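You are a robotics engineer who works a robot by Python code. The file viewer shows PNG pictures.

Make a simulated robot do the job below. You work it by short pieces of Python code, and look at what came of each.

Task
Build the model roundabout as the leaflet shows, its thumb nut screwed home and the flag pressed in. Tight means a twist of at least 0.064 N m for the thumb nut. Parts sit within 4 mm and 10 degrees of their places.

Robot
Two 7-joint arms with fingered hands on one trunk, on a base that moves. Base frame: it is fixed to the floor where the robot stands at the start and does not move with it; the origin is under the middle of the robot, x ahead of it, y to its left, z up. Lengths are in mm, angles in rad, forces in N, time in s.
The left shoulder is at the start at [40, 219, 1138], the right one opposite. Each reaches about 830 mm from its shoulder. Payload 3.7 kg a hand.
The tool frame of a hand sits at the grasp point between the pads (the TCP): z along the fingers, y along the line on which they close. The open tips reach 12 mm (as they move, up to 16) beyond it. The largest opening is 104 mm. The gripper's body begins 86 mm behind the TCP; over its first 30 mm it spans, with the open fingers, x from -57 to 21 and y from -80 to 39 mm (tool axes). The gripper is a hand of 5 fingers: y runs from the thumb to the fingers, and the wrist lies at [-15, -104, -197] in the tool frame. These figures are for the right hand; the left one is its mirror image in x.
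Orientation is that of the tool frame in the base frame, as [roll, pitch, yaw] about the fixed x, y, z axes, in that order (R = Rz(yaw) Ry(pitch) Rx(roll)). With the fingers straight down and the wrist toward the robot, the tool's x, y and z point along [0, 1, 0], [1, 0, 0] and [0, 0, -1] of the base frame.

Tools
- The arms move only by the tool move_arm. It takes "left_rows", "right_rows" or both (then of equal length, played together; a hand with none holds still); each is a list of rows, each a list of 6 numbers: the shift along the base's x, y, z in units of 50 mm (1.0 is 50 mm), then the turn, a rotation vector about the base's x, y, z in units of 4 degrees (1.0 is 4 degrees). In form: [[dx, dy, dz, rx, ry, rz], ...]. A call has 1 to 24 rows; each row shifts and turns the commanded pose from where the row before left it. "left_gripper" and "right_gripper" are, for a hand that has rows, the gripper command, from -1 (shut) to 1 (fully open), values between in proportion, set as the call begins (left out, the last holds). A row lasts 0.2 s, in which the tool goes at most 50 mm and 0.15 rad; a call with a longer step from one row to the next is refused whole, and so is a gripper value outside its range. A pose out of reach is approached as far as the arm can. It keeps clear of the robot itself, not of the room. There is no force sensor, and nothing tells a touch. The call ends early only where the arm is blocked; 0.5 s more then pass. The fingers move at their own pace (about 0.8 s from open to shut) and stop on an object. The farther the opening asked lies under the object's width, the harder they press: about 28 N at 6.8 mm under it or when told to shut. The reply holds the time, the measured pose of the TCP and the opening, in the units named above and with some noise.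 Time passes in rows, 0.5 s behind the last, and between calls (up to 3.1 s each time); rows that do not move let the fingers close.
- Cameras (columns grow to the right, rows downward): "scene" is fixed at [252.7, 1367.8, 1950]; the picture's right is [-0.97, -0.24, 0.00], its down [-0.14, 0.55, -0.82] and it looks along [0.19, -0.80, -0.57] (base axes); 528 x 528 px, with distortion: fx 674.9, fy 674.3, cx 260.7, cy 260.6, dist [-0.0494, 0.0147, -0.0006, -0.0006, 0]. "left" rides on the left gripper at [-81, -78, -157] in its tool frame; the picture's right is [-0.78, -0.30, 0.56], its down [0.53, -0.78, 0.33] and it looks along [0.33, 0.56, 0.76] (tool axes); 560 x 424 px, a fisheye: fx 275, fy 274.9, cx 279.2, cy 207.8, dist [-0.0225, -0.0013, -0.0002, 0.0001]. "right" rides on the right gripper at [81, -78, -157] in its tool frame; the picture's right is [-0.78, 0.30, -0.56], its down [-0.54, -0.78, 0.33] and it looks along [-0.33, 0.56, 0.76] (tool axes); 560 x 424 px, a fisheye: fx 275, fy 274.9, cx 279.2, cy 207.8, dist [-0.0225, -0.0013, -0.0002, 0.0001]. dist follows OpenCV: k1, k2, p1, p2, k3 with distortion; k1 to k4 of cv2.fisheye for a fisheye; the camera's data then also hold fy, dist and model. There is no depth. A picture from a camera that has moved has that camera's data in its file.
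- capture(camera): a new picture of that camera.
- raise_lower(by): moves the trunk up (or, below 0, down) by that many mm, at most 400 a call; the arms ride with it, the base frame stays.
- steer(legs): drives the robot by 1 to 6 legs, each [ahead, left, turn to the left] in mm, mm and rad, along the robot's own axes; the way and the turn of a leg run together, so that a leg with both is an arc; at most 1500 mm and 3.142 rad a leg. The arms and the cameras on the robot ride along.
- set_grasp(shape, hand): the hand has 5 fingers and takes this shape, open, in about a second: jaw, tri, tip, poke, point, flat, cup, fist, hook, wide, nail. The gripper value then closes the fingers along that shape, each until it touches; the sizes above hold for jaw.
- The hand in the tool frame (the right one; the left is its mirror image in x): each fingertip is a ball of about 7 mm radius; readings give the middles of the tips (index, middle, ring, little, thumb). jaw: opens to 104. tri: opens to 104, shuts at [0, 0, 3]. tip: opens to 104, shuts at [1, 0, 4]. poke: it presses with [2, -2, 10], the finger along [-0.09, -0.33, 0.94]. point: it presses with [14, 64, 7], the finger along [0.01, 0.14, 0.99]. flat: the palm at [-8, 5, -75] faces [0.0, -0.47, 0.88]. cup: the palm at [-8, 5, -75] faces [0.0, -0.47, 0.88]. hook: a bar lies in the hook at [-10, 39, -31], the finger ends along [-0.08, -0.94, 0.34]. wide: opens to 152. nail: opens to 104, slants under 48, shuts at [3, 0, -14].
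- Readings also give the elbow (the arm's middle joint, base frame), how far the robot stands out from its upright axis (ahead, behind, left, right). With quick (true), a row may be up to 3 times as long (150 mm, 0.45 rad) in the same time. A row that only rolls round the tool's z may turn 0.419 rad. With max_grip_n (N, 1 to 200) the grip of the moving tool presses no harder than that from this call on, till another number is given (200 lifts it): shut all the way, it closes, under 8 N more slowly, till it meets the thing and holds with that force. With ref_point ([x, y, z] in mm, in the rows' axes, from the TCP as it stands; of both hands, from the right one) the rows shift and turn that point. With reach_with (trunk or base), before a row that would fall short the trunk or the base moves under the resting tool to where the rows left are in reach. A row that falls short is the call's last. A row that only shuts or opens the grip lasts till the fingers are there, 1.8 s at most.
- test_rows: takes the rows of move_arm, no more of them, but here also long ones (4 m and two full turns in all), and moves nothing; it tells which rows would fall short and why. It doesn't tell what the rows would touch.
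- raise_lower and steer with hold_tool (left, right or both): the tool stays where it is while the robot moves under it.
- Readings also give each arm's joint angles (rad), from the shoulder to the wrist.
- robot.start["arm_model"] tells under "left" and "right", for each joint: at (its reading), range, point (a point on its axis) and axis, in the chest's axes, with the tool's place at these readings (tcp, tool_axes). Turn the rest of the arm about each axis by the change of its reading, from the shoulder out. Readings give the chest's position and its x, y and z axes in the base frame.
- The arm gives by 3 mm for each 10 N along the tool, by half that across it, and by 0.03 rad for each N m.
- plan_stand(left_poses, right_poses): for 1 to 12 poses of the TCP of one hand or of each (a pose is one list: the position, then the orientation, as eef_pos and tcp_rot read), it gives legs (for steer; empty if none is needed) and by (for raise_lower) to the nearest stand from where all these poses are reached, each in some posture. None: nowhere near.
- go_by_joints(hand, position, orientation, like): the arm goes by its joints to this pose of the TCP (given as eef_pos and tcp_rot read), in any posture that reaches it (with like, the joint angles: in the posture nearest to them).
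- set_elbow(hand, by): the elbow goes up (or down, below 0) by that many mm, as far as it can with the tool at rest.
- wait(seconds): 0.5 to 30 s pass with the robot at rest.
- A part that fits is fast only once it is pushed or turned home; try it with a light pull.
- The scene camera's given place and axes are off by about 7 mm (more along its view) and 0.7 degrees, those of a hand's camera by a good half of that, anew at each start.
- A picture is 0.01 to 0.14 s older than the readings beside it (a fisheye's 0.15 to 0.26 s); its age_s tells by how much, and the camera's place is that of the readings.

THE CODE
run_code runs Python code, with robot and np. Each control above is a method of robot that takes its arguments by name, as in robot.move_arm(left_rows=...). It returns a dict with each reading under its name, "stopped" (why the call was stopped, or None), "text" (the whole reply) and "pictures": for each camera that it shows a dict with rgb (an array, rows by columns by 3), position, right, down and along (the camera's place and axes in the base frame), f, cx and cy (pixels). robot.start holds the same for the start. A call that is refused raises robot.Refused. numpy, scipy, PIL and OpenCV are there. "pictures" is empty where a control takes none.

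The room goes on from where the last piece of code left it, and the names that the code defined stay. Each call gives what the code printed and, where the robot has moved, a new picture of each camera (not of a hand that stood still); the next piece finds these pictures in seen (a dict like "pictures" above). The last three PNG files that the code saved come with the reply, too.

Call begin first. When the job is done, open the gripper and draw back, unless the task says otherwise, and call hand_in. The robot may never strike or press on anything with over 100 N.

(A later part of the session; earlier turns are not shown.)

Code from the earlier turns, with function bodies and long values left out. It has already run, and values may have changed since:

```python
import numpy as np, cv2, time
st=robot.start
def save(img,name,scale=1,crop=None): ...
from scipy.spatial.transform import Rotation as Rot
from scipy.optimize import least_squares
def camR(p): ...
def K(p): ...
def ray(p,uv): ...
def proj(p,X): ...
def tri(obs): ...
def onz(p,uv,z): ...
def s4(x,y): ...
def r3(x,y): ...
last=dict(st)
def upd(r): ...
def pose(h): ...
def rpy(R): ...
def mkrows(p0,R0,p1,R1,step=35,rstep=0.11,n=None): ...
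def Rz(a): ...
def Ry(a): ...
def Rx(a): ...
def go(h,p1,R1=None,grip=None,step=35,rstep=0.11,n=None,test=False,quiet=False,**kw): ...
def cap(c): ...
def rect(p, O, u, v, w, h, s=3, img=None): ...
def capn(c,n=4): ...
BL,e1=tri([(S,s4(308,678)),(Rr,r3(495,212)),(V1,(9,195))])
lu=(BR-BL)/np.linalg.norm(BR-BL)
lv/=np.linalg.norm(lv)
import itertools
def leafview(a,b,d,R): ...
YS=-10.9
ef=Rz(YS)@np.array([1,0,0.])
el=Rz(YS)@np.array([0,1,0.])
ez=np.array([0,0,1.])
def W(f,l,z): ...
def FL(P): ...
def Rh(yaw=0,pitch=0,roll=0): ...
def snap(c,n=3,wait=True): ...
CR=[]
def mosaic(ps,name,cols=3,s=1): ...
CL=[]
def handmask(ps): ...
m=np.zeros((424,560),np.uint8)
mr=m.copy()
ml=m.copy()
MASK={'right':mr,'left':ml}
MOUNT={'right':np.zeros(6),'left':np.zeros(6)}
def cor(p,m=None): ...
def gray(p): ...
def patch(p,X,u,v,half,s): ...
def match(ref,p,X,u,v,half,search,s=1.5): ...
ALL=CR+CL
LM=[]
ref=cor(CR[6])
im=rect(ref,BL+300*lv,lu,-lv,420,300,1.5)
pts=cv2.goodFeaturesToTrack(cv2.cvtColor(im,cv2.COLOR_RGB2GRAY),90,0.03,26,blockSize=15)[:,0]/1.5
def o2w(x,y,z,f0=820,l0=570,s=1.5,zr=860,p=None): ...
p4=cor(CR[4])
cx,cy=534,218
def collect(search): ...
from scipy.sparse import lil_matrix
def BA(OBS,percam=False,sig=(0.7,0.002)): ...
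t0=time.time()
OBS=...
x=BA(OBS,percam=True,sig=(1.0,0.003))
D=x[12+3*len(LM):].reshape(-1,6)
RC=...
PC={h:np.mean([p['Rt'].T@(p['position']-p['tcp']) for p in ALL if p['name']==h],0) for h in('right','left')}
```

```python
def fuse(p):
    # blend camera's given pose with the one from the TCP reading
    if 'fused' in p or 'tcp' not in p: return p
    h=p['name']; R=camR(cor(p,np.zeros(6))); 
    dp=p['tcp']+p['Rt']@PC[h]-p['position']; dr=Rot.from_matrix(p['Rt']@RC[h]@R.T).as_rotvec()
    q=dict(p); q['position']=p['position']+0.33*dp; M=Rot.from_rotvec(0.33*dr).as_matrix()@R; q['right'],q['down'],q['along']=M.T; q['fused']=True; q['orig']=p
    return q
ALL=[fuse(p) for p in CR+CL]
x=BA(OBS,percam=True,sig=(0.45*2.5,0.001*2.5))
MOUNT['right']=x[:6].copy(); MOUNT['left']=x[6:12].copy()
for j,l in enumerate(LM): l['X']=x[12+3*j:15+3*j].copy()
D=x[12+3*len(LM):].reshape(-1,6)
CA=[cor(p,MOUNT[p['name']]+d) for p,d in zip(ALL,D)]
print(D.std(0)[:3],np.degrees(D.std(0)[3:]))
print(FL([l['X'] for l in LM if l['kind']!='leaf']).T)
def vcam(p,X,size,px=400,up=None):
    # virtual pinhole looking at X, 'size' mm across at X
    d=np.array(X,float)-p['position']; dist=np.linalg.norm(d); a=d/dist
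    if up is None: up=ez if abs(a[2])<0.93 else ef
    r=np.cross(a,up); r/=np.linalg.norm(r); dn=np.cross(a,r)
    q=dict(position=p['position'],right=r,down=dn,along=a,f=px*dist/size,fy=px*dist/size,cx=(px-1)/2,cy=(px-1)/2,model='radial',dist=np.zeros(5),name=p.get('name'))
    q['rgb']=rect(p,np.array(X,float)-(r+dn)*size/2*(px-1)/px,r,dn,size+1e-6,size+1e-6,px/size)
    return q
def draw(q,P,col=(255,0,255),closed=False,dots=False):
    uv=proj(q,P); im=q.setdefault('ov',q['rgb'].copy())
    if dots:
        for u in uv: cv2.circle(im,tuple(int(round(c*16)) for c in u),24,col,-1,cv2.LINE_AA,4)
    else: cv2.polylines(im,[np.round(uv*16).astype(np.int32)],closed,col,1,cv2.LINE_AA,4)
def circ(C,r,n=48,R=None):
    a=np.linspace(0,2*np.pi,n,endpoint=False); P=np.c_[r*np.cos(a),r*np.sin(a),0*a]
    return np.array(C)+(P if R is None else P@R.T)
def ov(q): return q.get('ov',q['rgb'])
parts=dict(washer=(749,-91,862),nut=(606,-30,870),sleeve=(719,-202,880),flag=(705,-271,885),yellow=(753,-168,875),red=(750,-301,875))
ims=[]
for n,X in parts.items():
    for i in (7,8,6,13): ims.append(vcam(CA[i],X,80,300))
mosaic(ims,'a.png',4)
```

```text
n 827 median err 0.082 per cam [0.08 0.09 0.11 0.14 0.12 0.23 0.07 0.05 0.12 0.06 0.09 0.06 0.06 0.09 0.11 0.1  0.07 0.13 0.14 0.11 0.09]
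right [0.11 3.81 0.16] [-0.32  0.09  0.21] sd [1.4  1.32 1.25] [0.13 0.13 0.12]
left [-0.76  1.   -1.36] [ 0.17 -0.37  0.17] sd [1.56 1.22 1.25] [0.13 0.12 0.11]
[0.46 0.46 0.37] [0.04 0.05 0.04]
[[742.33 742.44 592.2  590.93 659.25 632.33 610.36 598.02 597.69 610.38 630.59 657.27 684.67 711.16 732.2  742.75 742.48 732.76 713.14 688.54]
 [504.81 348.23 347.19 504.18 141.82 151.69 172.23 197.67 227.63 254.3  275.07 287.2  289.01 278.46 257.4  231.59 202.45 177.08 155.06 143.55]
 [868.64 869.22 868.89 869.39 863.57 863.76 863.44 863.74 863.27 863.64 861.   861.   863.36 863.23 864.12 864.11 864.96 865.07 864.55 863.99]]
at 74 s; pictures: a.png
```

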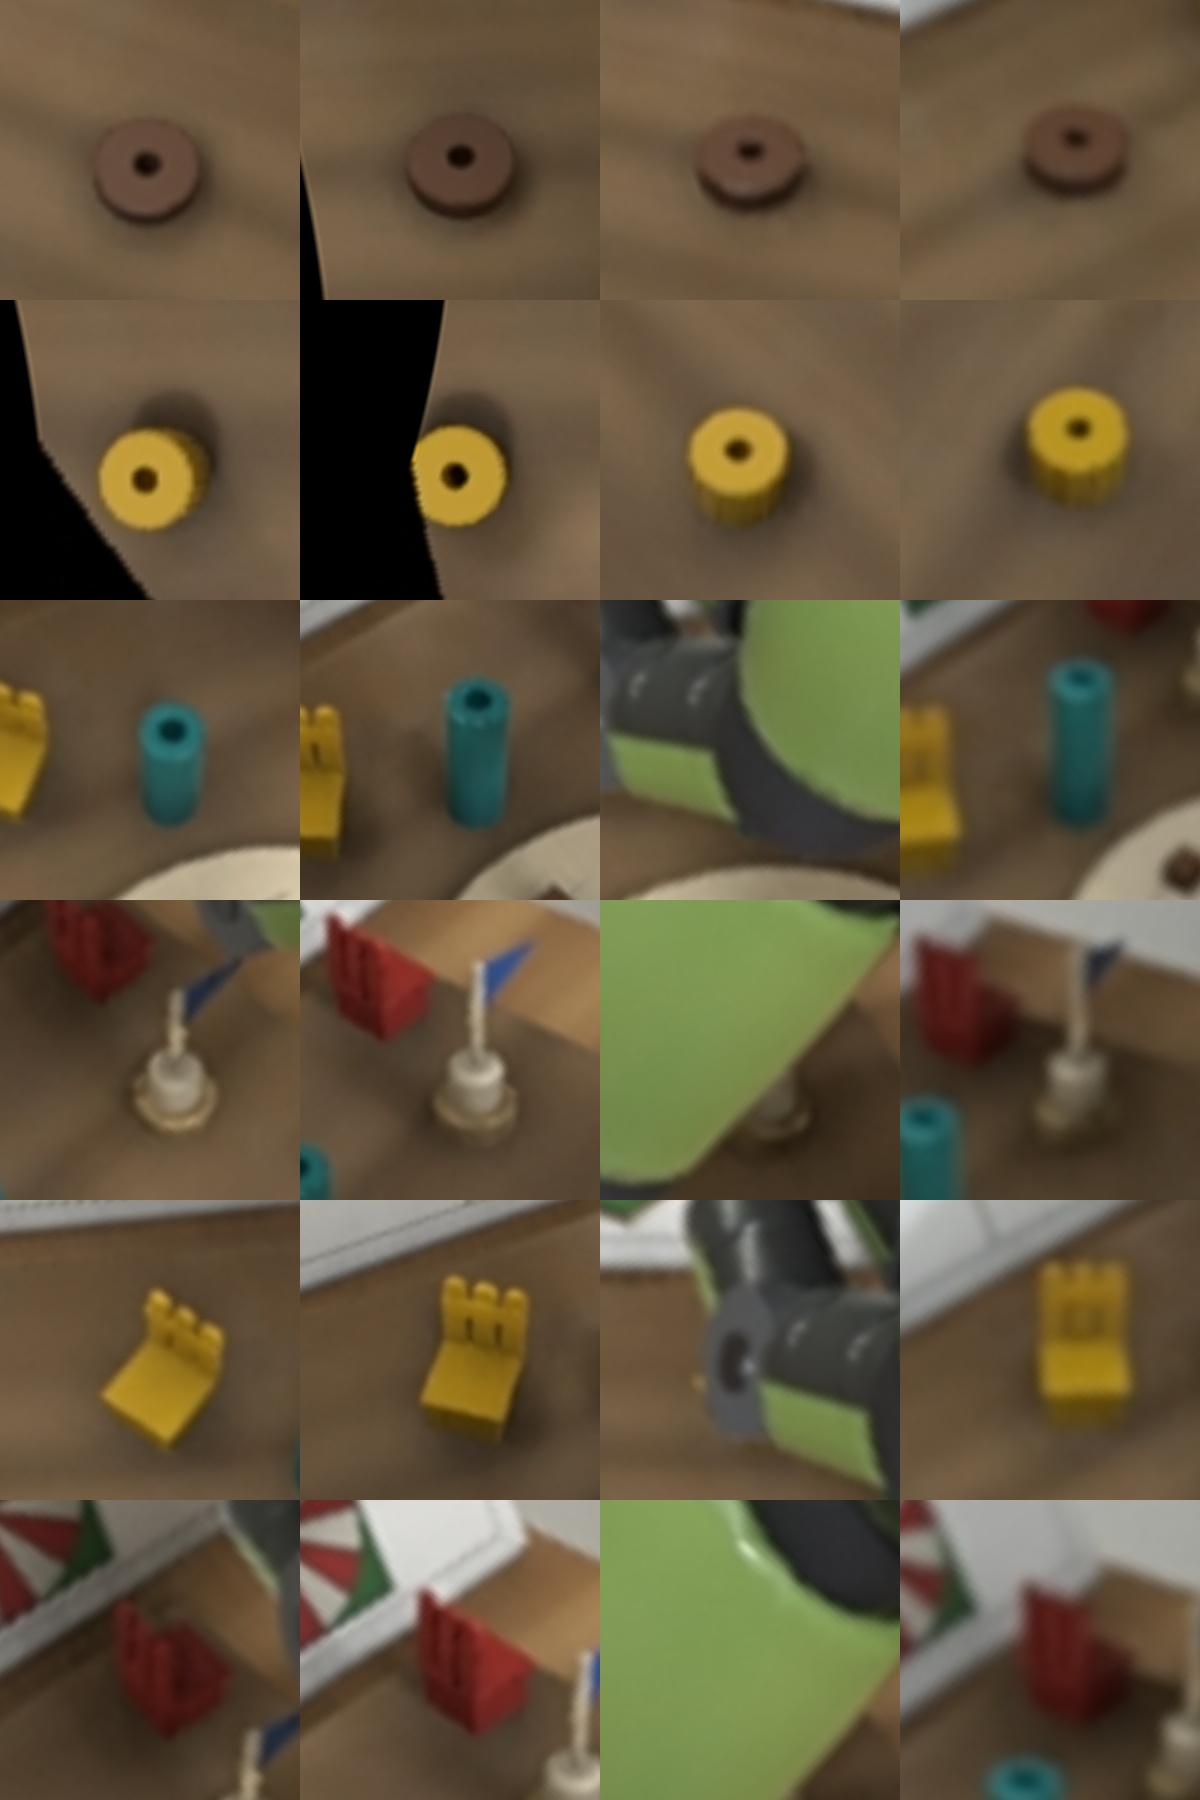

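```python
from scipy.ndimage import map_coordinates
def samp(img,uv):
    return np.stack([map_coordinates(img[...,c],[uv[...,1],uv[...,0]],order=3,mode='nearest',prefilter=False) for c in range(3)],-1)
from scipy.ndimage import spline_filter
def spl(p):
    b=p.get('raw',p)
    if 'spl' not in b: b['spl']=np.stack([spline_filter(b['rgb'][...,c].astype(float),3) for c in range(3)],-1)
    return b['spl']
def efit(x0,fn,views,search=(3,2,1.5,1.2),mask=True,prior=None,ming=4,verbose=True):
    # fn(x,view)->(P,T): points on edges and tangents
    x=np.array(x0,float)
    for sr in search:
        data=[]
        for p in views:
            P,T,sel=fn(x,p); uv=proj(p,P); t=proj(p,P+0.05*T)-uv; t/=np.linalg.norm(t,axis=1)[:,None]+1e-12; n=np.c_[-t[:,1],t[:,0]]
            H,Wd=p['rgb'].shape[:2]
            sel=sel&(uv[:,0]>4)&(uv[:,0]<Wd-5)&(uv[:,1]>4)&(uv[:,1]<H-5)
            mk=p.get('mask',MASK.get(p['name']) if mask else None)
            if mk is not None: sel&=mk[np.clip(uv[:,1].astype(int),0,H-1),np.clip(uv[:,0].astype(int),0,Wd-1)]>0
            s=np.arange(-sr-0.3,sr+0.31,0.1)
            pr=samp(spl(p),uv[:,None]+s[None,:,None]*n[:,None])
            g=np.linalg.norm(pr[:,6:]-pr[:,:-6],axis=2)/0.6; ss=s[3:-3]
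            k=g.argmax(1); gm=g.max(1); sel&=(k>0)&(k<len(ss)-1)&(gm>ming)
            data.append((p,sel,uv+ss[k][:,None]*n,n,np.minimum(gm/20,1)))
        def res(x):
            o=[]
            for p,sel,tg,n,w in data:
                P=fn(x,p)[0]; o.append((((proj(p,P)-tg)*n).sum(1)*w)[sel])
            if prior is not None: o.append((x-np.array(x0))/np.array(prior)*0.2)
            return np.concatenate(o)
        so=least_squares(res,x,loss='cauchy',f_scale=0.3,diff_step=None,x_scale=1.0); x=so.x
    if verbose: print('  n',[int(d[1].sum()) for d in data],'mad',np.median(abs(so.fun)).round(3))
    return x
def ring(C,r,n=40,R=None):
    a=np.linspace(0,2*np.pi,n,endpoint=False); E=np.c_[np.cos(a),np.sin(a),0*a]; T=np.c_[-np.sin(a),np.cos(a),0*a]
    if R is not None: E=E@R.T; T=T@R.T
    return np.array(C)+r*E,T,E
def topface(x,p):
    P,T,E=ring(x[:3],x[3]); P2,T2,_=ring(x[:3],x[4],20)
    return np.r_[P,P2],np.r_[T,T2],np.ones(60,bool)
def pv(i,X,x,y,size=80,px=300):
    q=vcam(CA[i],X,size,px); return q,(x,y)
g={}
g['washer']=tri([pv(7,parts['washer'],146,163),pv(8,parts['washer'],161,156),pv(6,parts['washer'],150,151),pv(13,parts['washer'],176,138)])
g['nut']=tri([pv(7,parts['nut'],145,179),pv(8,parts['nut'],155,175),pv(6,parts['nut'],138,150),pv(13,parts['nut'],178,128)])
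g['sleeve']=tri([pv(7,parts['sleeve'],172,130),pv(8,parts['sleeve'],177,99),pv(13,parts['sleeve'],181,78)])
print(g)
def vis(X,maxd=480):
    o=[]
    for p in CA:
        uv=proj(p,X)[0]
        if 15<uv[0]<545 and 15<uv[1]<409 and np.linalg.norm(p['position']-X)<maxd and MASK[p['name']][int(uv[1])-10:int(uv[1])+10,int(uv[0])-10:int(uv[0])+10].min()>0: o.append(p)
    return o
G={}
for n,r0 in (('washer',14),('nut',13),('sleeve',8)):
    G[n]=efit(np.r_[g[n][0],r0,3.5],topface,vis(g[n][0]),search=(2,1.5,1.2)); print(n,G[n],FL(G[n][:3]))
ims=[]
for X in ((620,-172,872),(705,84,872),(742,295,930)):
    v=sorted(vis(np.array(X,float)),key=lambda p:np.linalg.norm(p['position']-X))
    for p in (v[0],v[len(v)//2],v[-1]): ims.append(vcam(p,X,170,450))
mosaic(ims,'a.png',3)
```

```text
{'washer': (array([740.78, -91.93, 870.99]), array([0.65, 1.01, 0.93, 0.58])), 'nut': (array([598.84, -31.33, 882.6 ]), array([0.55, 1.01, 0.67, 0.58])), 'sleeve': (array([ 710.28, -202.36,  905.67]), array([0.8 , 1.45, 0.64]))}
  n [52, 57, 58, 58, 57, 56, 58, 57, 59, 59, 57, 58, 59, 59, 59] mad 0.195
washer [740.83 -92.03 870.24  13.9    2.99] [744.87  49.72 870.24]
  n [60, 60, 60, 60, 60, 60, 60, 60, 60, 60] mad 0.199
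nut [598.58 -31.39 882.29  12.44   3.06] [593.71  82.36 882.29]
  n [47, 49, 60, 59, 48, 57, 55] mad 0.216
sleeve [ 709.8  -202.08  905.63    7.89    3.13] [735.21 -64.22 905.63]
at 74 s; pictures: a.png
```

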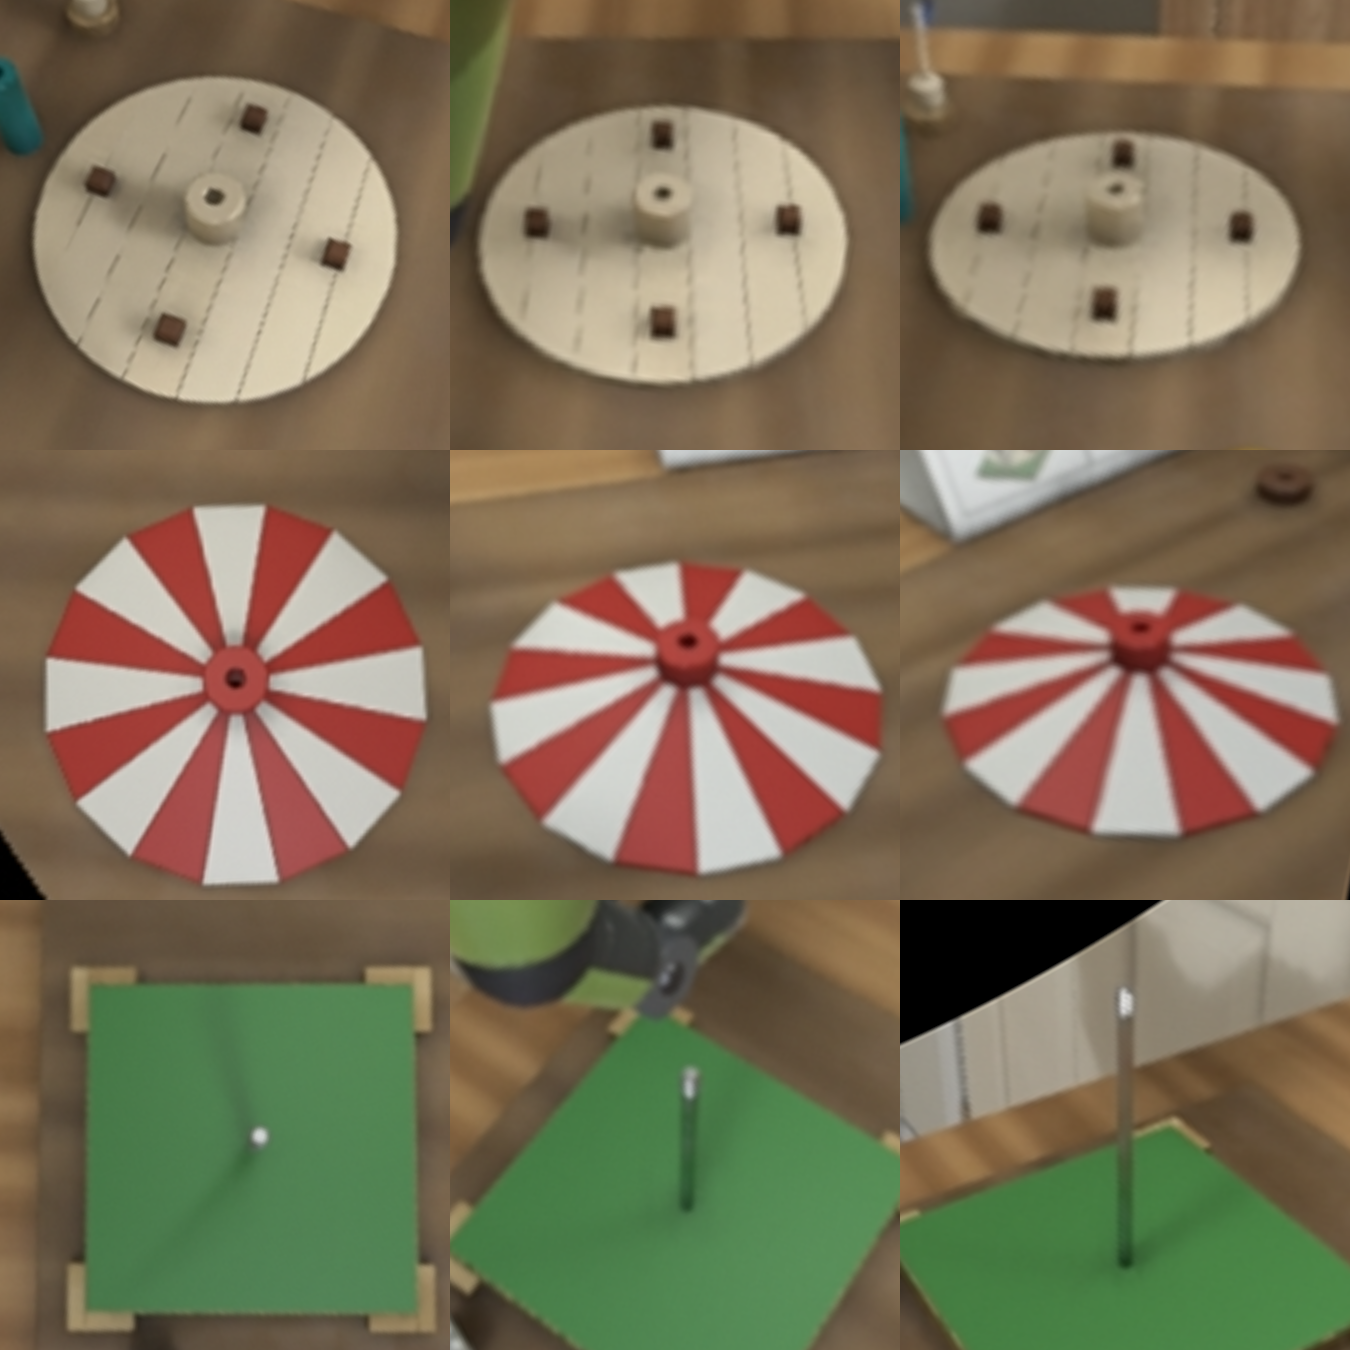

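```python
def seg(A,B,n=10,m=0.1):
    A=np.array(A,float);B=np.array(B,float); t=np.linspace(m,1-m,n)[:,None]; T=(B-A)/np.linalg.norm(B-A)
    return A+t*(B-A),np.tile(T,(n,1))
def cat(*cs):
    P=np.concatenate([c[0] for c in cs]); T=np.concatenate([c[1] for c in cs]); s=np.concatenate([c[2] if len(c)>2 else np.ones(len(c[0]),bool) for c in cs]); return P,T,s
def sq(C,a,b,yaw):
    R=Rz(yaw); return np.array(C)+np.array([[a,b,0],[-a,b,0],[-a,-b,0],[a,-b,0]])@R.T
def platef(x,p):
    c=sq(x[:3],x[3],x[3],x[4]); return cat(*[seg(c[i],c[(i+1)%4],24,0.03) for i in range(4)])
pl0=np.r_[W(667.3,423.5,869),76,YS]
vp=[p for p in vis(pl0[:3],450)]
G['plate']=efit(pl0,platef,vp,search=(4,2,1.5,1.2)); print(G['plate'],FL(G['plate'][:3]))
def sil(C0,C1,r,p,n=12,m=0.05):
    a=np.array(C1)-C0; a/=np.linalg.norm(a); d=np.array(C0)-p['position']; d-=a*(d@a); D=np.linalg.norm(d); d/=D; s=np.cross(a,d)
    o=[]
    for sg in(1,-1):
        e=sg*s*np.sqrt(1-(r/D)**2)-d*r/D; o.append(seg(C0+r*e,C1+r*e,n,m))
    return cat(*o)
def rodf(x,p): 
    P,T,s=sil(np.r_[x[:2],872.],np.r_[x[2:4],985.],x[4],p,25)
    d=np.r_[x[:2],930]-p['position']
    return P,T,s&(np.hypot(d[0],d[1])>60)
c=G['plate'][:2]
G['rod']=efit(np.r_[c,c,3],rodf,vp,search=(3,2,1.5,1.2)); print(G['rod'])
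def discf(x,p):
    P,T,E=ring(x[:3],x[3],80); far=(E@(p['position']-x[:3]))<40
    P2,T2,E2=ring(np.r_[x[:2],x[4]],x[5],30); far2=(E2@(p['position']-x[:3]))<0
    P3,T3,E3=ring(np.r_[x[:2],x[4]],x[6],16)
    return cat((P,T,far),(P2,T2,far2),(P3,T3))
X=np.array([620,-172,872.]); v=sorted(vis(X),key=lambda p:np.linalg.norm(p['position']-X))
h,e=tri([(vcam(v[0],X,170,450),(214,196)),(vcam(v[len(v)//2],X,170,450),(212,192)),(vcam(v[-1],X,170,450),(215,188))]); print(h,e)
G['disc']=efit(np.r_[h[:2],868,69,h[2],10.5,3],discf,v,search=(4,2,1.5,1.2)); print(G['disc'],FL(G['disc'][:3]))
pg=[tri([(vcam(v[0],X,170,450),a),(vcam(v[len(v)//2],X,170,450),b),(vcam(v[-1],X,170,450),c_)]) for a,b,c_ in [((99,179),(86,218),(89,211)),((254,116),(212,130),(222,148)),((336,251),(338,215),(341,220)),((170,327),(212,318),(204,296))]]
print(pg)
X=np.array([705,84,872.]); v=sorted(vis(X),key=lambda p:np.linalg.norm(p['position']-X))
h,e=tri([(vcam(v[0],X,170,450),(235,228)),(vcam(v[len(v)//2],X,170,450),(237,191)),(vcam(v[-1],X,170,450),(240,177))]); print(h,e)
G['roofhub']=efit(np.r_[h,12,3.2],topface,v,search=(2,1.5,1.2)); print(G['roofhub'],FL(G['roofhub'][:3]))
X=np.array([742,295,930.]); v=sorted(vis(X),key=lambda p:np.linalg.norm(p['position']-X))
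print(tri([(vcam(v[0],X,170,450),(259.5,236)),(vcam(v[len(v)//2],X,170,450),(240,173)),(vcam(v[-1],X,170,450),(225,88))]))
```

```text
n [94, 80, 89, 81, 87, 96, 93, 94, 92] mad 0.187
[732.98 285.51 872.09  74.86 -10.93] [665.77 418.96 872.09]
  n [45, 48, 47, 50, 46, 0, 49, 46, 50] mad 0.102
[733.17 285.59 733.13 285.59   2.9 ]
[ 623.91 -175.12  887.15] [1.36 0.59 1.89]
  n [78, 89, 68, 75, 66, 61, 73, 67, 71] mad 0.19
[ 623.9  -175.88  866.38   69.93  885.84   10.13    3.07] [645.9  -54.73 866.38]
[(array([ 670.84, -181.93,  874.91]), array([0.34, 0.8 , 0.53])), (array([ 616.09, -221.24,  874.53]), array([0.39, 0.73, 0.69])), (array([ 577.2 , -166.65,  874.74]), array([1.21, 0.62, 1.78])), (array([ 632.03, -128.23,  874.01]), array([0.27, 1.24, 0.98]))]
[700.22  81.1  894.41] [0.14 0.21 0.3 ]
  n [56, 59, 57, 54, 56, 60, 56, 55, 55, 53, 56, 57, 57, 60, 55] mad 0.216
[700.34  81.02 893.92  11.58   3.21] [672.39 211.99 893.92]
(array([733.17, 285.59, 992.83]), array([0.71, 0.73, 0.08]))
at 74 s; pictures: none, as the robot has not moved
```

```python
ROD=np.array([733.15,285.58]); ZM=862.1; ZP=872.1; ZT=992.6
def tcp_of(p):
    # tool pose implied by a (corrected) picture pose
    h=p['name']; m=MOUNT[h]; R=camR(p)@Rot.from_rotvec(m[3:]).as_matrix().T; pos=p['position']-R@m[:3]
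    Rt=R@RC[h].T; return pos-Rt@PC[h],Rt
def look(c,n=3,wait=True): return cor(fuse(snap(c,n,wait)))
go('left',W(600,420,1060),Rh(-10,-30,0))
go('right',W(660,150,1010),Rh(0,0,0))
ims=[]
for shp in ('tip','nail','tri'):
    upd(robot.set_grasp(shape=shp,hand='right'))
    for gv in (1,-0.2,-0.5,-0.75,-1):
        r=upd(robot.move_arm(right_rows=[[0]*6]*2,right_gripper=gv))
        print(shp,gv,last['right_grip_width'],last['right_fingertips'])
        if gv==-0.5:
            a=look('left',2); b=look('right',2,False); P,R=pose('right')
            ims+= [vcam(a,P+[0,0,60],240,420),vcam(b,P,160,420,up=-R[:,2])]
mosaic(ims,'a.png',2)
```

```text
left at [ 669.   297.4 1062.8] err [ 0.4  -1.57  2.8 ] rot err deg [ 0.02  0.05 -0.12] w 0.0
right at [ 677.1   21.1 1010.8] err [ 0.64 -1.39  0.8 ] rot err deg [-0.23  0.01  0.25] w 0.1
tip 1 97.2 [[0.3, 56.1, 3.3], [-9.6, -4.1, -46.7], [-24.8, -7.4, -54.9], [-36.7, -8.3, -62.1], [0.9, -59.4, 2.2]]
tip -0.2 37.9 [[-0.5, 27.2, 3.2], [-9.6, -4.1, -46.7], [-24.8, -7.4, -54.9], [-35.4, -8.7, -61.6], [-0.5, -28.0, 2.9]]
tip -0.5 24.2 [[-0.2, 20.6, 4.2], [-9.6, -4.1, -46.7], [-25.5, -6.5, -55.5], [-37.3, -7.9, -62.3], [-0.2, -20.3, 3.1]]
tip -0.75 12.9 [[0.8, 14.2, 4.0], [-9.6, -4.1, -46.7], [-25.5, -6.5, -55.5], [-37.3, -7.9, -62.3], [0.3, -14.7, 3.2]]
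tip -1 0.0 [[2.2, 2.9, 4.3], [-8.8, -3.5, -50.3], [-25.0, -7.3, -58.0], [-36.1, -7.1, -64.2], [-2.2, -4.8, 2.6]]
nail 1 98.7 [[-0.4, 58.3, 2.0], [-8.9, -4.4, -47.0], [-25.9, -6.5, -55.8], [-35.2, -7.9, -61.3], [-0.6, -59.7, 1.5]]
nail -0.2 41.7 [[3.3, 26.2, -13.7], [-8.9, -4.4, -47.0], [-25.9, -6.5, -55.8], [-35.2, -7.9, -61.3], [1.3, -29.7, -14.7]]
nail -0.5 25.3 [[1.6, 19.8, -13.7], [-8.9, -4.4, -47.0], [-25.9, -6.5, -55.8], [-37.9, -7.4, -61.4], [1.9, -21.0, -14.8]]
nail -0.75 12.4 [[3.1, 12.4, -14.2], [-8.5, -3.9, -48.1], [-25.3, -6.6, -56.2], [-36.0, -7.3, -62.1], [2.9, -12.3, -15.6]]
nail -1 0.1 [[5.6, 3.2, -13.9], [-8.8, -4.5, -50.5], [-24.5, -6.9, -57.9], [-36.3, -7.3, -65.0], [2.1, -5.9, -15.4]]
tri 1 101.4 [[9.6, 59.2, 3.2], [-9.1, 58.9, 4.7], [-24.7, -7.0, -54.8], [-35.8, -9.3, -61.5], [-0.5, -60.1, 2.4]]
tri -0.2 41.4 [[8.6, 28.2, 4.2], [-8.7, 27.1, 4.0], [-25.1, -7.9, -55.4], [-36.5, -7.7, -60.8], [0.2, -28.3, 3.4]]
tri -0.5 24.6 [[8.2, 21.1, 3.8], [-9.2, 18.4, 4.0], [-25.1, -7.9, -55.4], [-35.6, -7.9, -62.1], [0.3, -20.0, 2.3]]
tri -0.75 12.5 [[7.2, 14.1, 3.3], [-8.1, 13.6, 3.4], [-25.1, -7.9, -55.4], [-35.6, -7.9, -62.1], [0.5, -14.2, 3.2]]
tri -1 0.1 [[6.8, 1.7, 4.4], [-8.1, 2.4, 2.6], [-25.6, -7.0, -59.1], [-36.2, -7.4, -64.2], [-1.1, -2.7, 2.0]]
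at 100 s; pictures: scene, right, left, a.png
```

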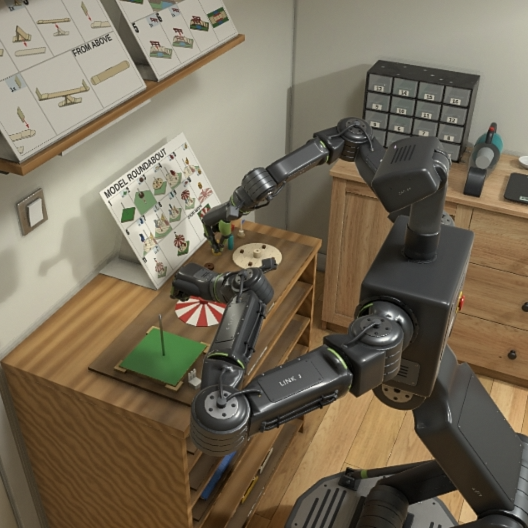

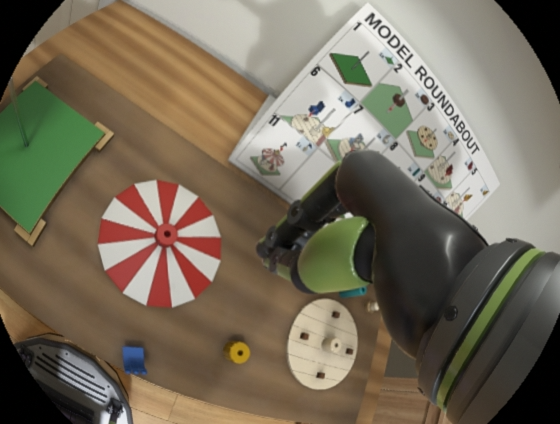

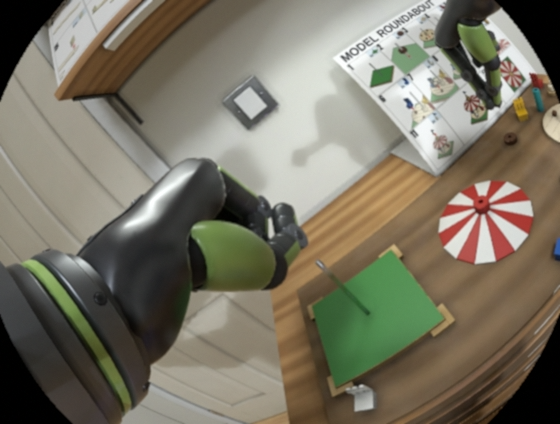

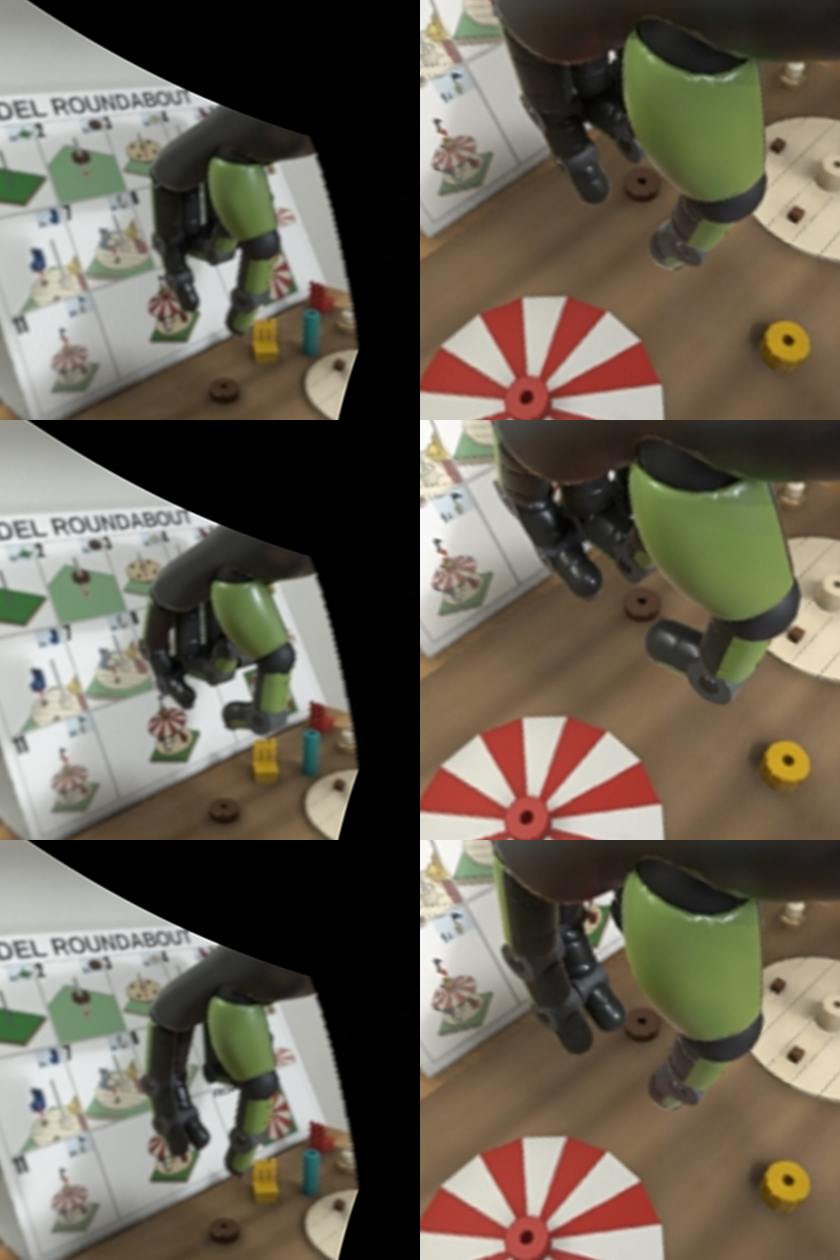

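```python
AM=st['arm_model']
def fk(h,q,chest=True):
    m=AM[h]; R=np.eye(3); t=np.zeros(3); pts=[]
    for i in range(7):
        pt=np.array(m['point'][i]); ax=np.array(m['axis'][i]); ax=ax/np.linalg.norm(ax)
        pts.append(R@pt+t)
        Ri=Rot.from_rotvec(ax*(q[i]-m['at'][i])).as_matrix(); t=R@(pt-Ri@pt)+t; R=R@Ri
    P=R@np.array(m['tcp'])+t; Rt=R@np.array(m['tool_axes']).T; pts=np.array(pts)
    if chest:
        C=np.array(last['chest axes']).T; c=np.array(last['chest position']); return C@P+c,C@Rt,pts@C.T+c
    return P,Rt,pts
for h in('left','right'):
    P,R,pts=fk(h,last[h+'_joint angles']); print(P-pose(h)[0],np.degrees(Rot.from_matrix(R@pose(h)[1].T).as_rotvec()),pts[3]-last[h+'_elbow'])
def ik(h,P,R,q0=None):
    rg=np.array(AM[h]['range']); q0=np.array(last[h+'_joint angles']) if q0 is None else q0
    q0=np.clip(q0,rg[:,0]+.06,rg[:,1]-.06); mid=rg.mean(1); hw=(rg[:,1]-rg[:,0])/2
    def f(q):
        p,r,_=fk(h,q); return np.r_[p-P,200*Rot.from_matrix(r@R.T).as_rotvec(),0.5*(q-q0),2*((q-mid)/hw)**5]
    s=least_squares(f,q0,bounds=(rg[:,0]+.05,rg[:,1]-.05),max_nfev=60)
    return s.x,np.linalg.norm(s.fun[:6]),np.minimum(s.x-rg[:,0],rg[:,1]-s.x).min()
def campose(h,P,R):
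    q=dict(CA[0] if h=='right' else CA[10]); q={k:q[k] for k in('f','fy','cx','cy','dist','model','name')}
    m=MOUNT[h]; Rc=R@RC[h]; q['position']=P+R@PC[h]+Rc@m[:3]; M=Rc@Rot.from_rotvec(m[3:]).as_matrix(); q['right'],q['down'],q['along']=M.T
    return q
def hull(h,shape='fist'):
    b=np.array(list(itertools.product((-58,-15,28),(-52,0,41),(-129,-70,-12))),float)
    c=np.array([81,-78,-157.])+np.array(list(itertools.product((-25,25),repeat=3)))
    w=np.array([-15,-104,-197.])+np.r_[np.eye(3),-np.eye(3)]*45
    o=np.r_[b,c,w]
    if h=='left': o=o*[-1,1,1]
    return o
def obsopts(h,X,az,elv,dist,yaws,pitches,rolls=(0,),show=True):
    # camera at azimuth az (deg, from +f toward +l), elevation elv, from X
    c=np.array(X)+dist*(np.cos(np.radians(elv))*(np.cos(np.radians(az))*ef+np.sin(np.radians(az))*el)+np.sin(np.radians(elv))*ez)
    out=[]
    for y in yaws:
      for pi in pitches:
        for ro in rolls:
            R=Rh(y,pi,ro); P=c-R@PC[h]; q=campose(h,P,R); uv=proj(q,X)[0]
            if not(0<uv[0]<560 and 0<uv[1]<424): continue
            dt=cv2.distanceTransform(np.pad(MASK[h],1),cv2.DIST_L2,3)[int(uv[1])+1,int(uv[0])+1]
            if dt<45: continue
            H=P+hull(h)@R.T; qq,e,mg=ik(h,P,R)
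            if e>1: continue
            out.append((y,pi,ro,P,R))
            if show: print((y,pi,ro),'tcp',FL(P).round(),'px',uv.round(),'free',round(dt),'zmin',H[:,2].min().round(),'dxy',np.hypot(*(H-X)[:,:2].T).min().round(),'jm',mg.round(2),'elbow',FL(fk(h,qq)[2][3]).round())
    return out
X=np.r_[ROD,990]
o=obsopts('left',X,110,15,190,(-20,-35,-50),(-30,-45,-60),(0,-20))
```

```text
[-1.83  0.34  1.01] [-0.07 -0.18  0.01] [-2.72 -0.71  1.23]
[-1.76 -1.08  0.91] [-0.15  0.01 -0.07] [-2.41 -2.73  0.41]
(-35, -30, -20) tcp [744. 522. 927.] px [428. 108.] free 102 zmin 893.0 dxy 107.0 jm 0.93 elbow [352. 698. 995.]
(-35, -45, -20) tcp [764. 509. 971.] px [453. 166.] free 102 zmin 928.0 dxy 108.0 jm 0.96 elbow [ 363.  728. 1093.]
(-35, -60, -20) tcp [ 773.  502. 1019.] px [479. 222.] free 77 zmin 970.0 dxy 107.0 jm 1.08 elbow [ 364.  724. 1074.]
(-50, -30, 0) tcp [760. 533. 943.] px [410.  72.] free 69 zmin 927.0 dxy 117.0 jm 0.95 elbow [ 360.  704. 1017.]
(-50, -30, -20) tcp [721. 488. 927.] px [361. 122.] free 99 zmin 893.0 dxy 65.0 jm 0.84 elbow [ 386.  710. 1105.]
(-50, -45, 0) tcp [773. 518. 984.] px [451. 131.] free 96 zmin 956.0 dxy 118.0 jm 0.95 elbow [ 362.  731. 1105.]
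(-50, -45, -20) tcp [737. 470. 971.] px [388. 185.] free 91 zmin 928.0 dxy 65.0 jm 0.95 elbow [ 386.  708. 1091.]
(-50, -60, 0) tcp [ 779.  511. 1029.] px [490. 191.] free 68 zmin 990.0 dxy 118.0 jm 1.12 elbow [ 359.  729. 1082.]
(-50, -60, -20) tcp [ 744.  461. 1019.] px [416. 248.] free 100 zmin 970.0 dxy 65.0 jm 0.97 elbow [ 387.  703. 1076.]
at 100 s; pictures: none, as the robot has not moved
```

```python
for tilt in (0,30):
    s=''
    for y in range(-90,151,20):
        q,e,mg=ik('right',np.r_[ROD,930 if tilt else 995],Rh(y,0,tilt)); s+=' %d:%s'%(y,('%.2f'%mg if e<1 else 'X'))
    print(tilt,s)
X=W(630,380,1090)
o=obsopts('left',X+[0,0,30],110,5,210,(-45,),(-50,),(0,))
go('left',W(620,560,1120),Rh(-20,-40,0))
go('left',o[0][3],o[0][4])
upd(robot.set_grasp(shape='tip',hand='right'))
go('right',W(640,260,1090),Rh(0,0,15),grip=-0.42)
go('right',X,Rh(0,0,30))
a=look('left'); b=look('right',3,False)
go('right',X,Rh(55,0,30))
a2=look('left')
qs=[vcam(a,X+[0,0,45],170,560),vcam(a2,X+[0,0,45],170,560),vcam(b,X,120,560,up=ef)]
for q in qs:
    draw(q,[X-[0,0,12],X+[0,0,112]]); draw(q,circ(X+[0,0,-12],30),(0,255,255),True)
mosaic([ov(q) for q in qs],'a.png',3)
print(last['right_fingertips'],last['right_grip_width'])
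```

```text
0  -90:X -70:X -50:X -30:X -10:0.15 10:0.27 30:0.36 50:0.25 70:X 90:X 110:X 130:X 150:X
30  -90:X -70:X -50:0.15 -30:0.32 -10:0.46 10:0.56 30:0.56 50:X 70:X 90:X 110:X 130:X 150:X
(-45, -50, 0) tcp [ 737.  515. 1098.] px [457.  94.] free 71 zmin 1066.0 dxy 143.0 jm 0.89 elbow [ 313.  765. 1148.]
left at [ 717.8  431.9 1116.3] err [ 3.09 -0.76 -3.7 ] rot err deg [-0.19  0.02  0.26] w 0.0
left at [ 818.1  365.7 1101.5] err [-3.03 -0.44  3.8 ] rot err deg [ 0.34 -0.19 -0.07] w 0.0
right at [ 677.4  137.3 1091.6] err [-0.22  3.01  1.6 ] rot err deg [-0.2   0.13 -0.41] w 31.0
right at [ 689.9  251.4 1089.4] err [-0.59 -2.61 -0.6 ] rot err deg [-0.05 -0.37  0.04] w 29.4
right at [ 689.3  253.3 1089.9] err [-1.19 -0.71 -0.1 ] rot err deg [0.15 0.53 0.31] w 29.4
[[-0.1, 22.4, 4.0], [-9.3, -4.0, -47.0], [-25.2, -7.3, -55.2], [-35.5, -7.2, -62.2], [-0.7, -22.8, 3.0]] 29.4
at 111 s; pictures: scene, right, left, a.png
```

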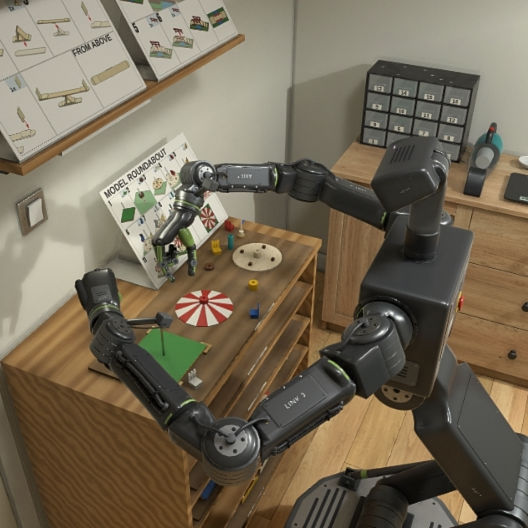

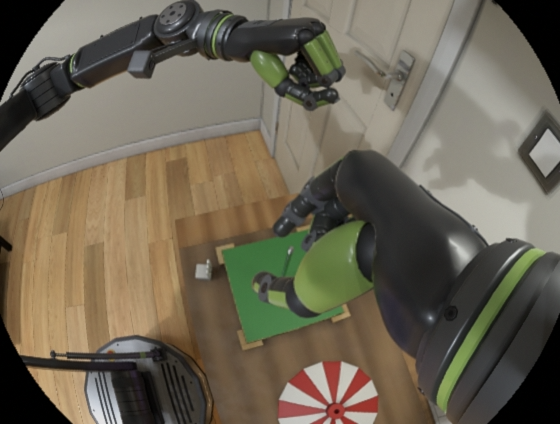

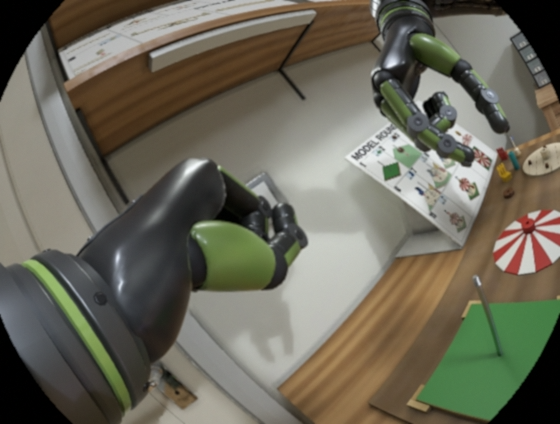

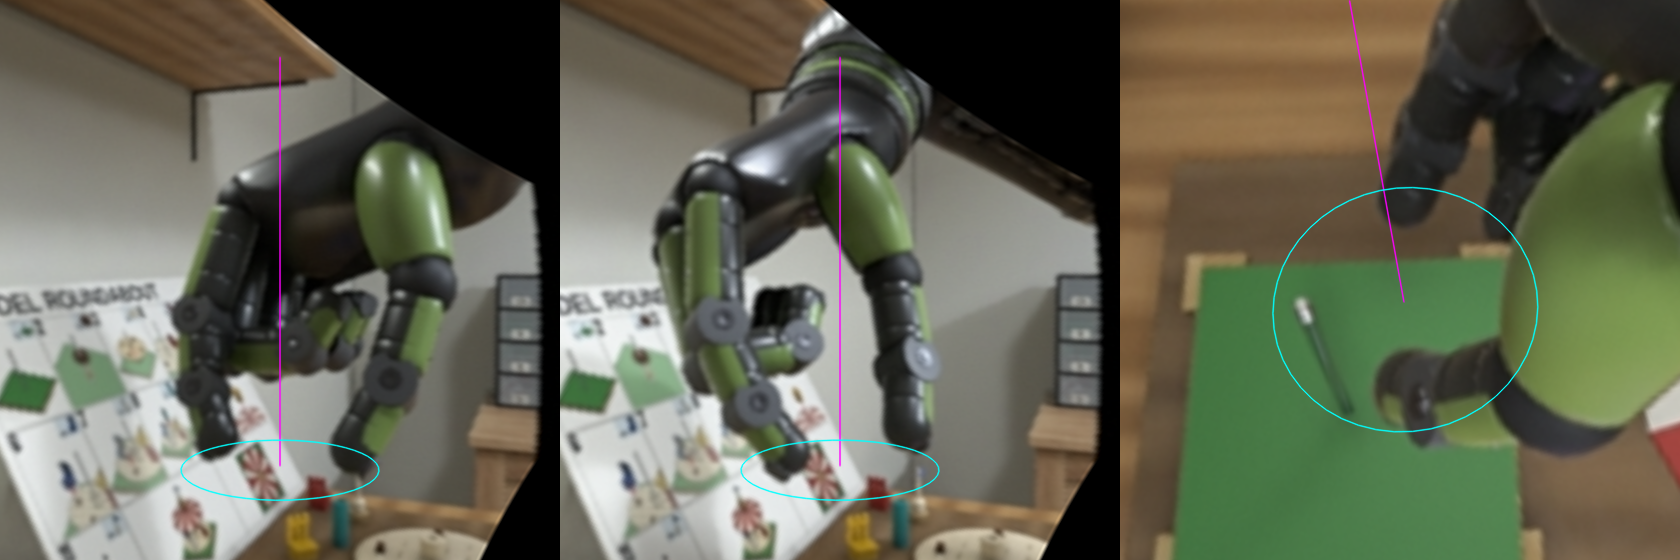

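```python
def ball(q,C,r,col=(255,0,255)):
    d=np.array(C)-q['position']; d/=np.linalg.norm(d); u=np.cross(d,[0.1,0.2,1]); u/=np.linalg.norm(u); v=np.cross(d,u)
    draw(q,circ(C,r,R=np.c_[u,v,d]),col,True)
b2=look('right',3,False)
print(last['right_joint angles'])
qs=[]
for pl,pr in ((a,b),(a2,b2)):
    P,R=tcp_of(pr)
    for p in (pl,pr):
        q=vcam(p,P,80,480,up=None if p is pl else ef)
        for t in ((-0.1,22.6,3.8),(-0.3,-22.8,3.0)): ball(q,P+R@t,7)
        draw(q,[P],dots=True)
        qs.append(ov(q))
mosaic(qs,'a.png',2)
```

```text
[1.677, 0.187, -1.335, 1.141, -1.133, 1.168, -2.979]
at 111 s; pictures: a.png
```

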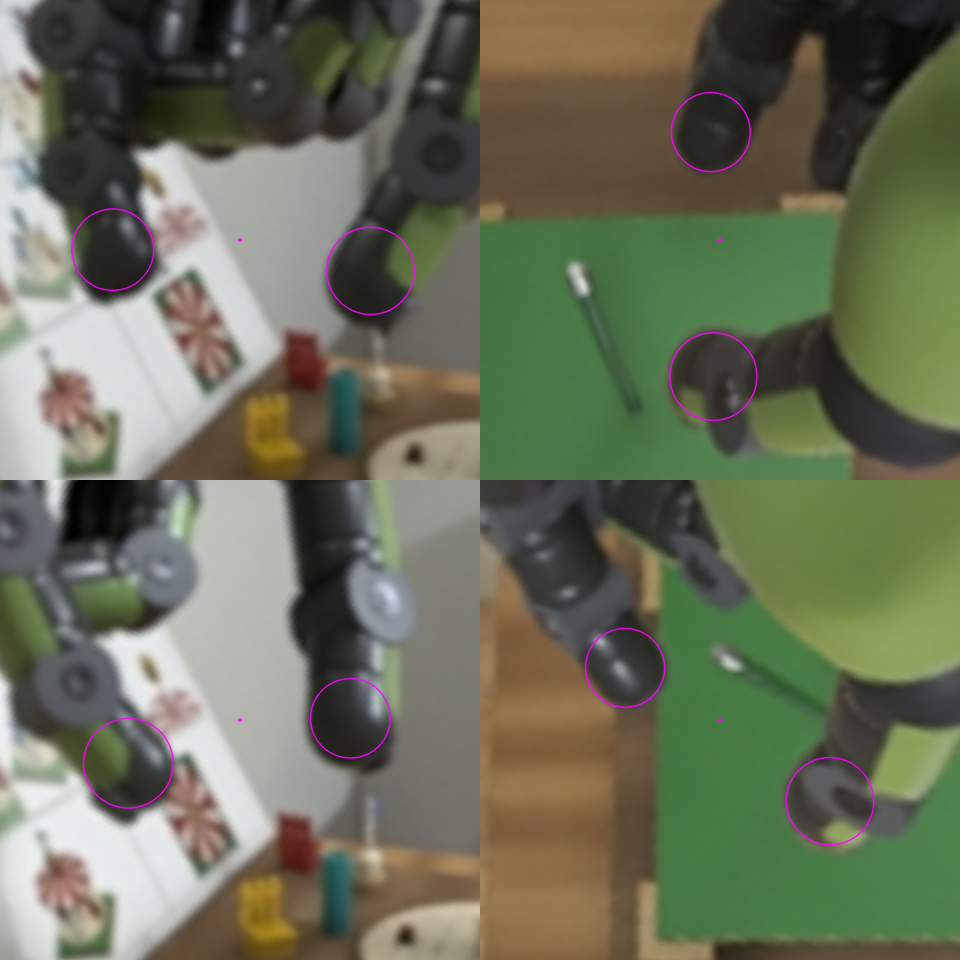

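```python
go('right',W(620,150,1080),Rh(0,0,10))
go('right',W(560,-120,1060),Rh(0,-20,0))
upd(robot.set_grasp(shape='fist',hand='right'))
Xw=G['washer'][:3].copy()
for y in (-20,-30,-40,-50):
    q,e,mg=ik('left',Xw+[0,0,5],Rh(y,0,-25)); q2,e2,mg2=ik('left',np.r_[ROD,885],Rh(y,0,-25)); print(y,e.round(1),mg.round(2),q,FL(fk('left',q)[2][3]),'| rod',e2.round(1),mg2.round(2))
o=obsopts('right',Xw,-125,22,210,(10,25,40,55),(-20,-35,-50),(0,20))
print(last['trunk travel left (down, up)'])
```

```text
right at [ 638.5   32.3 1080.1] err [1.32 2.25 0.1 ] rot err deg [-0.09 -0.3   0.08] w 29.4
right at [ 526.6 -221.5 1062. ] err [-0.61  2.23  2.  ] rot err deg [0.06 0.02 0.08] w 29.4
-20 0.1 0.06 [ 1.39 -0.34 -1.55  0.42  1.54 -0.69  0.49] [ 454.37  360.75 1085.41] | rod 0.0 0.88
-30 8.9 0.05 [ 1.4  -0.35 -1.57  0.32  1.82 -0.71  0.12] [ 452.9   356.76 1086.78] | rod 0.0 1.0
-40 21.3 0.05 [ 1.4  -0.35 -1.57  0.28  1.99 -0.76 -0.15] [ 452.93  356.76 1086.93] | rod 0.0 1.01
-50 35.4 0.05 [ 1.4  -0.35 -1.57  0.25  2.1  -0.83 -0.38] [ 453.03  356.76 1087.56] | rod 0.0 0.85
(10, -20, 20) tcp [ 767. -108.  810.] px [96. 98.] free 68 zmin 784.0 dxy 138.0 jm 0.24 elbow [ 386. -187. 1113.]
(10, -35, 20) tcp [ 798. -103.  849.] px [ 73. 152.] free 68 zmin 812.0 dxy 138.0 jm 0.5 elbow [ 377. -191. 1090.]
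(10, -50, 20) tcp [818. -99. 895.] px [ 47. 205.] free 46 zmin 850.0 dxy 137.0 jm 0.66 elbow [ 373. -190. 1071.]
(25, -20, 20) tcp [762. -74. 810.] px [162.  99.] free 96 zmin 784.0 dxy 97.0 jm 0.2 elbow [ 410. -160. 1101.]
(25, -35, 0) tcp [ 806. -118.  864.] px [ 79. 100.] free 56 zmin 844.0 dxy 150.0 jm 0.43 elbow [ 377. -194. 1109.]
(25, -35, 20) tcp [791. -60. 849.] px [137. 160.] free 131 zmin 812.0 dxy 98.0 jm 0.38 elbow [ 406. -161. 1085.]
(25, -50, 20) tcp [809. -52. 895.] px [110. 221.] free 105 zmin 850.0 dxy 97.0 jm 0.52 elbow [ 405. -158. 1070.]
(40, -20, 0) tcp [782. -90. 827.] px [179.  68.] free 65 zmin 821.0 dxy 107.0 jm 0.13 elbow [ 415. -156. 1123.]
(40, -20, 20) tcp [749. -41. 810.] px [228. 112.] free 92 zmin 784.0 dxy 56.0 jm 0.16 elbow [ 431. -127. 1079.]
(40, -35, 0) tcp [803. -73. 864.] px [137. 127.] free 118 zmin 844.0 dxy 103.0 jm 0.33 elbow [ 406. -165. 1105.]
(40, -35, 20) tcp [773. -21. 849.] px [201. 177.] free 66 zmin 812.0 dxy 50.0 jm 0.31 elbow [ 429. -124. 1066.]
(40, -50, 0) tcp [815. -62. 907.] px [ 97. 189.] free 94 zmin 874.0 dxy 103.0 jm 0.48 elbow [ 400. -168. 1086.]
(40, -50, 20) tcp [788.  -8. 895.] px [173. 242.] free 73 zmin 850.0 dxy 50.0 jm 0.35 elbow [ 430. -115. 1052.]
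(55, -20, 0) tcp [772. -53. 827.] px [235. 102.] free 97 zmin 821.0 dxy 63.0 jm 0.12 elbow [ 434. -128. 1105.]
(55, -35, 0) tcp [787. -30. 864.] px [193. 161.] free 80 zmin 844.0 dxy 55.0 jm 0.27 elbow [ 429. -133. 1091.]
(55, -50, 0) tcp [797. -17. 907.] px [154. 223.] free 92 zmin 874.0 dxy 53.0 jm 0.41 elbow [ 426. -132. 1074.]
[-374.0, 97.0]
at 118 s; pictures: scene, right
```

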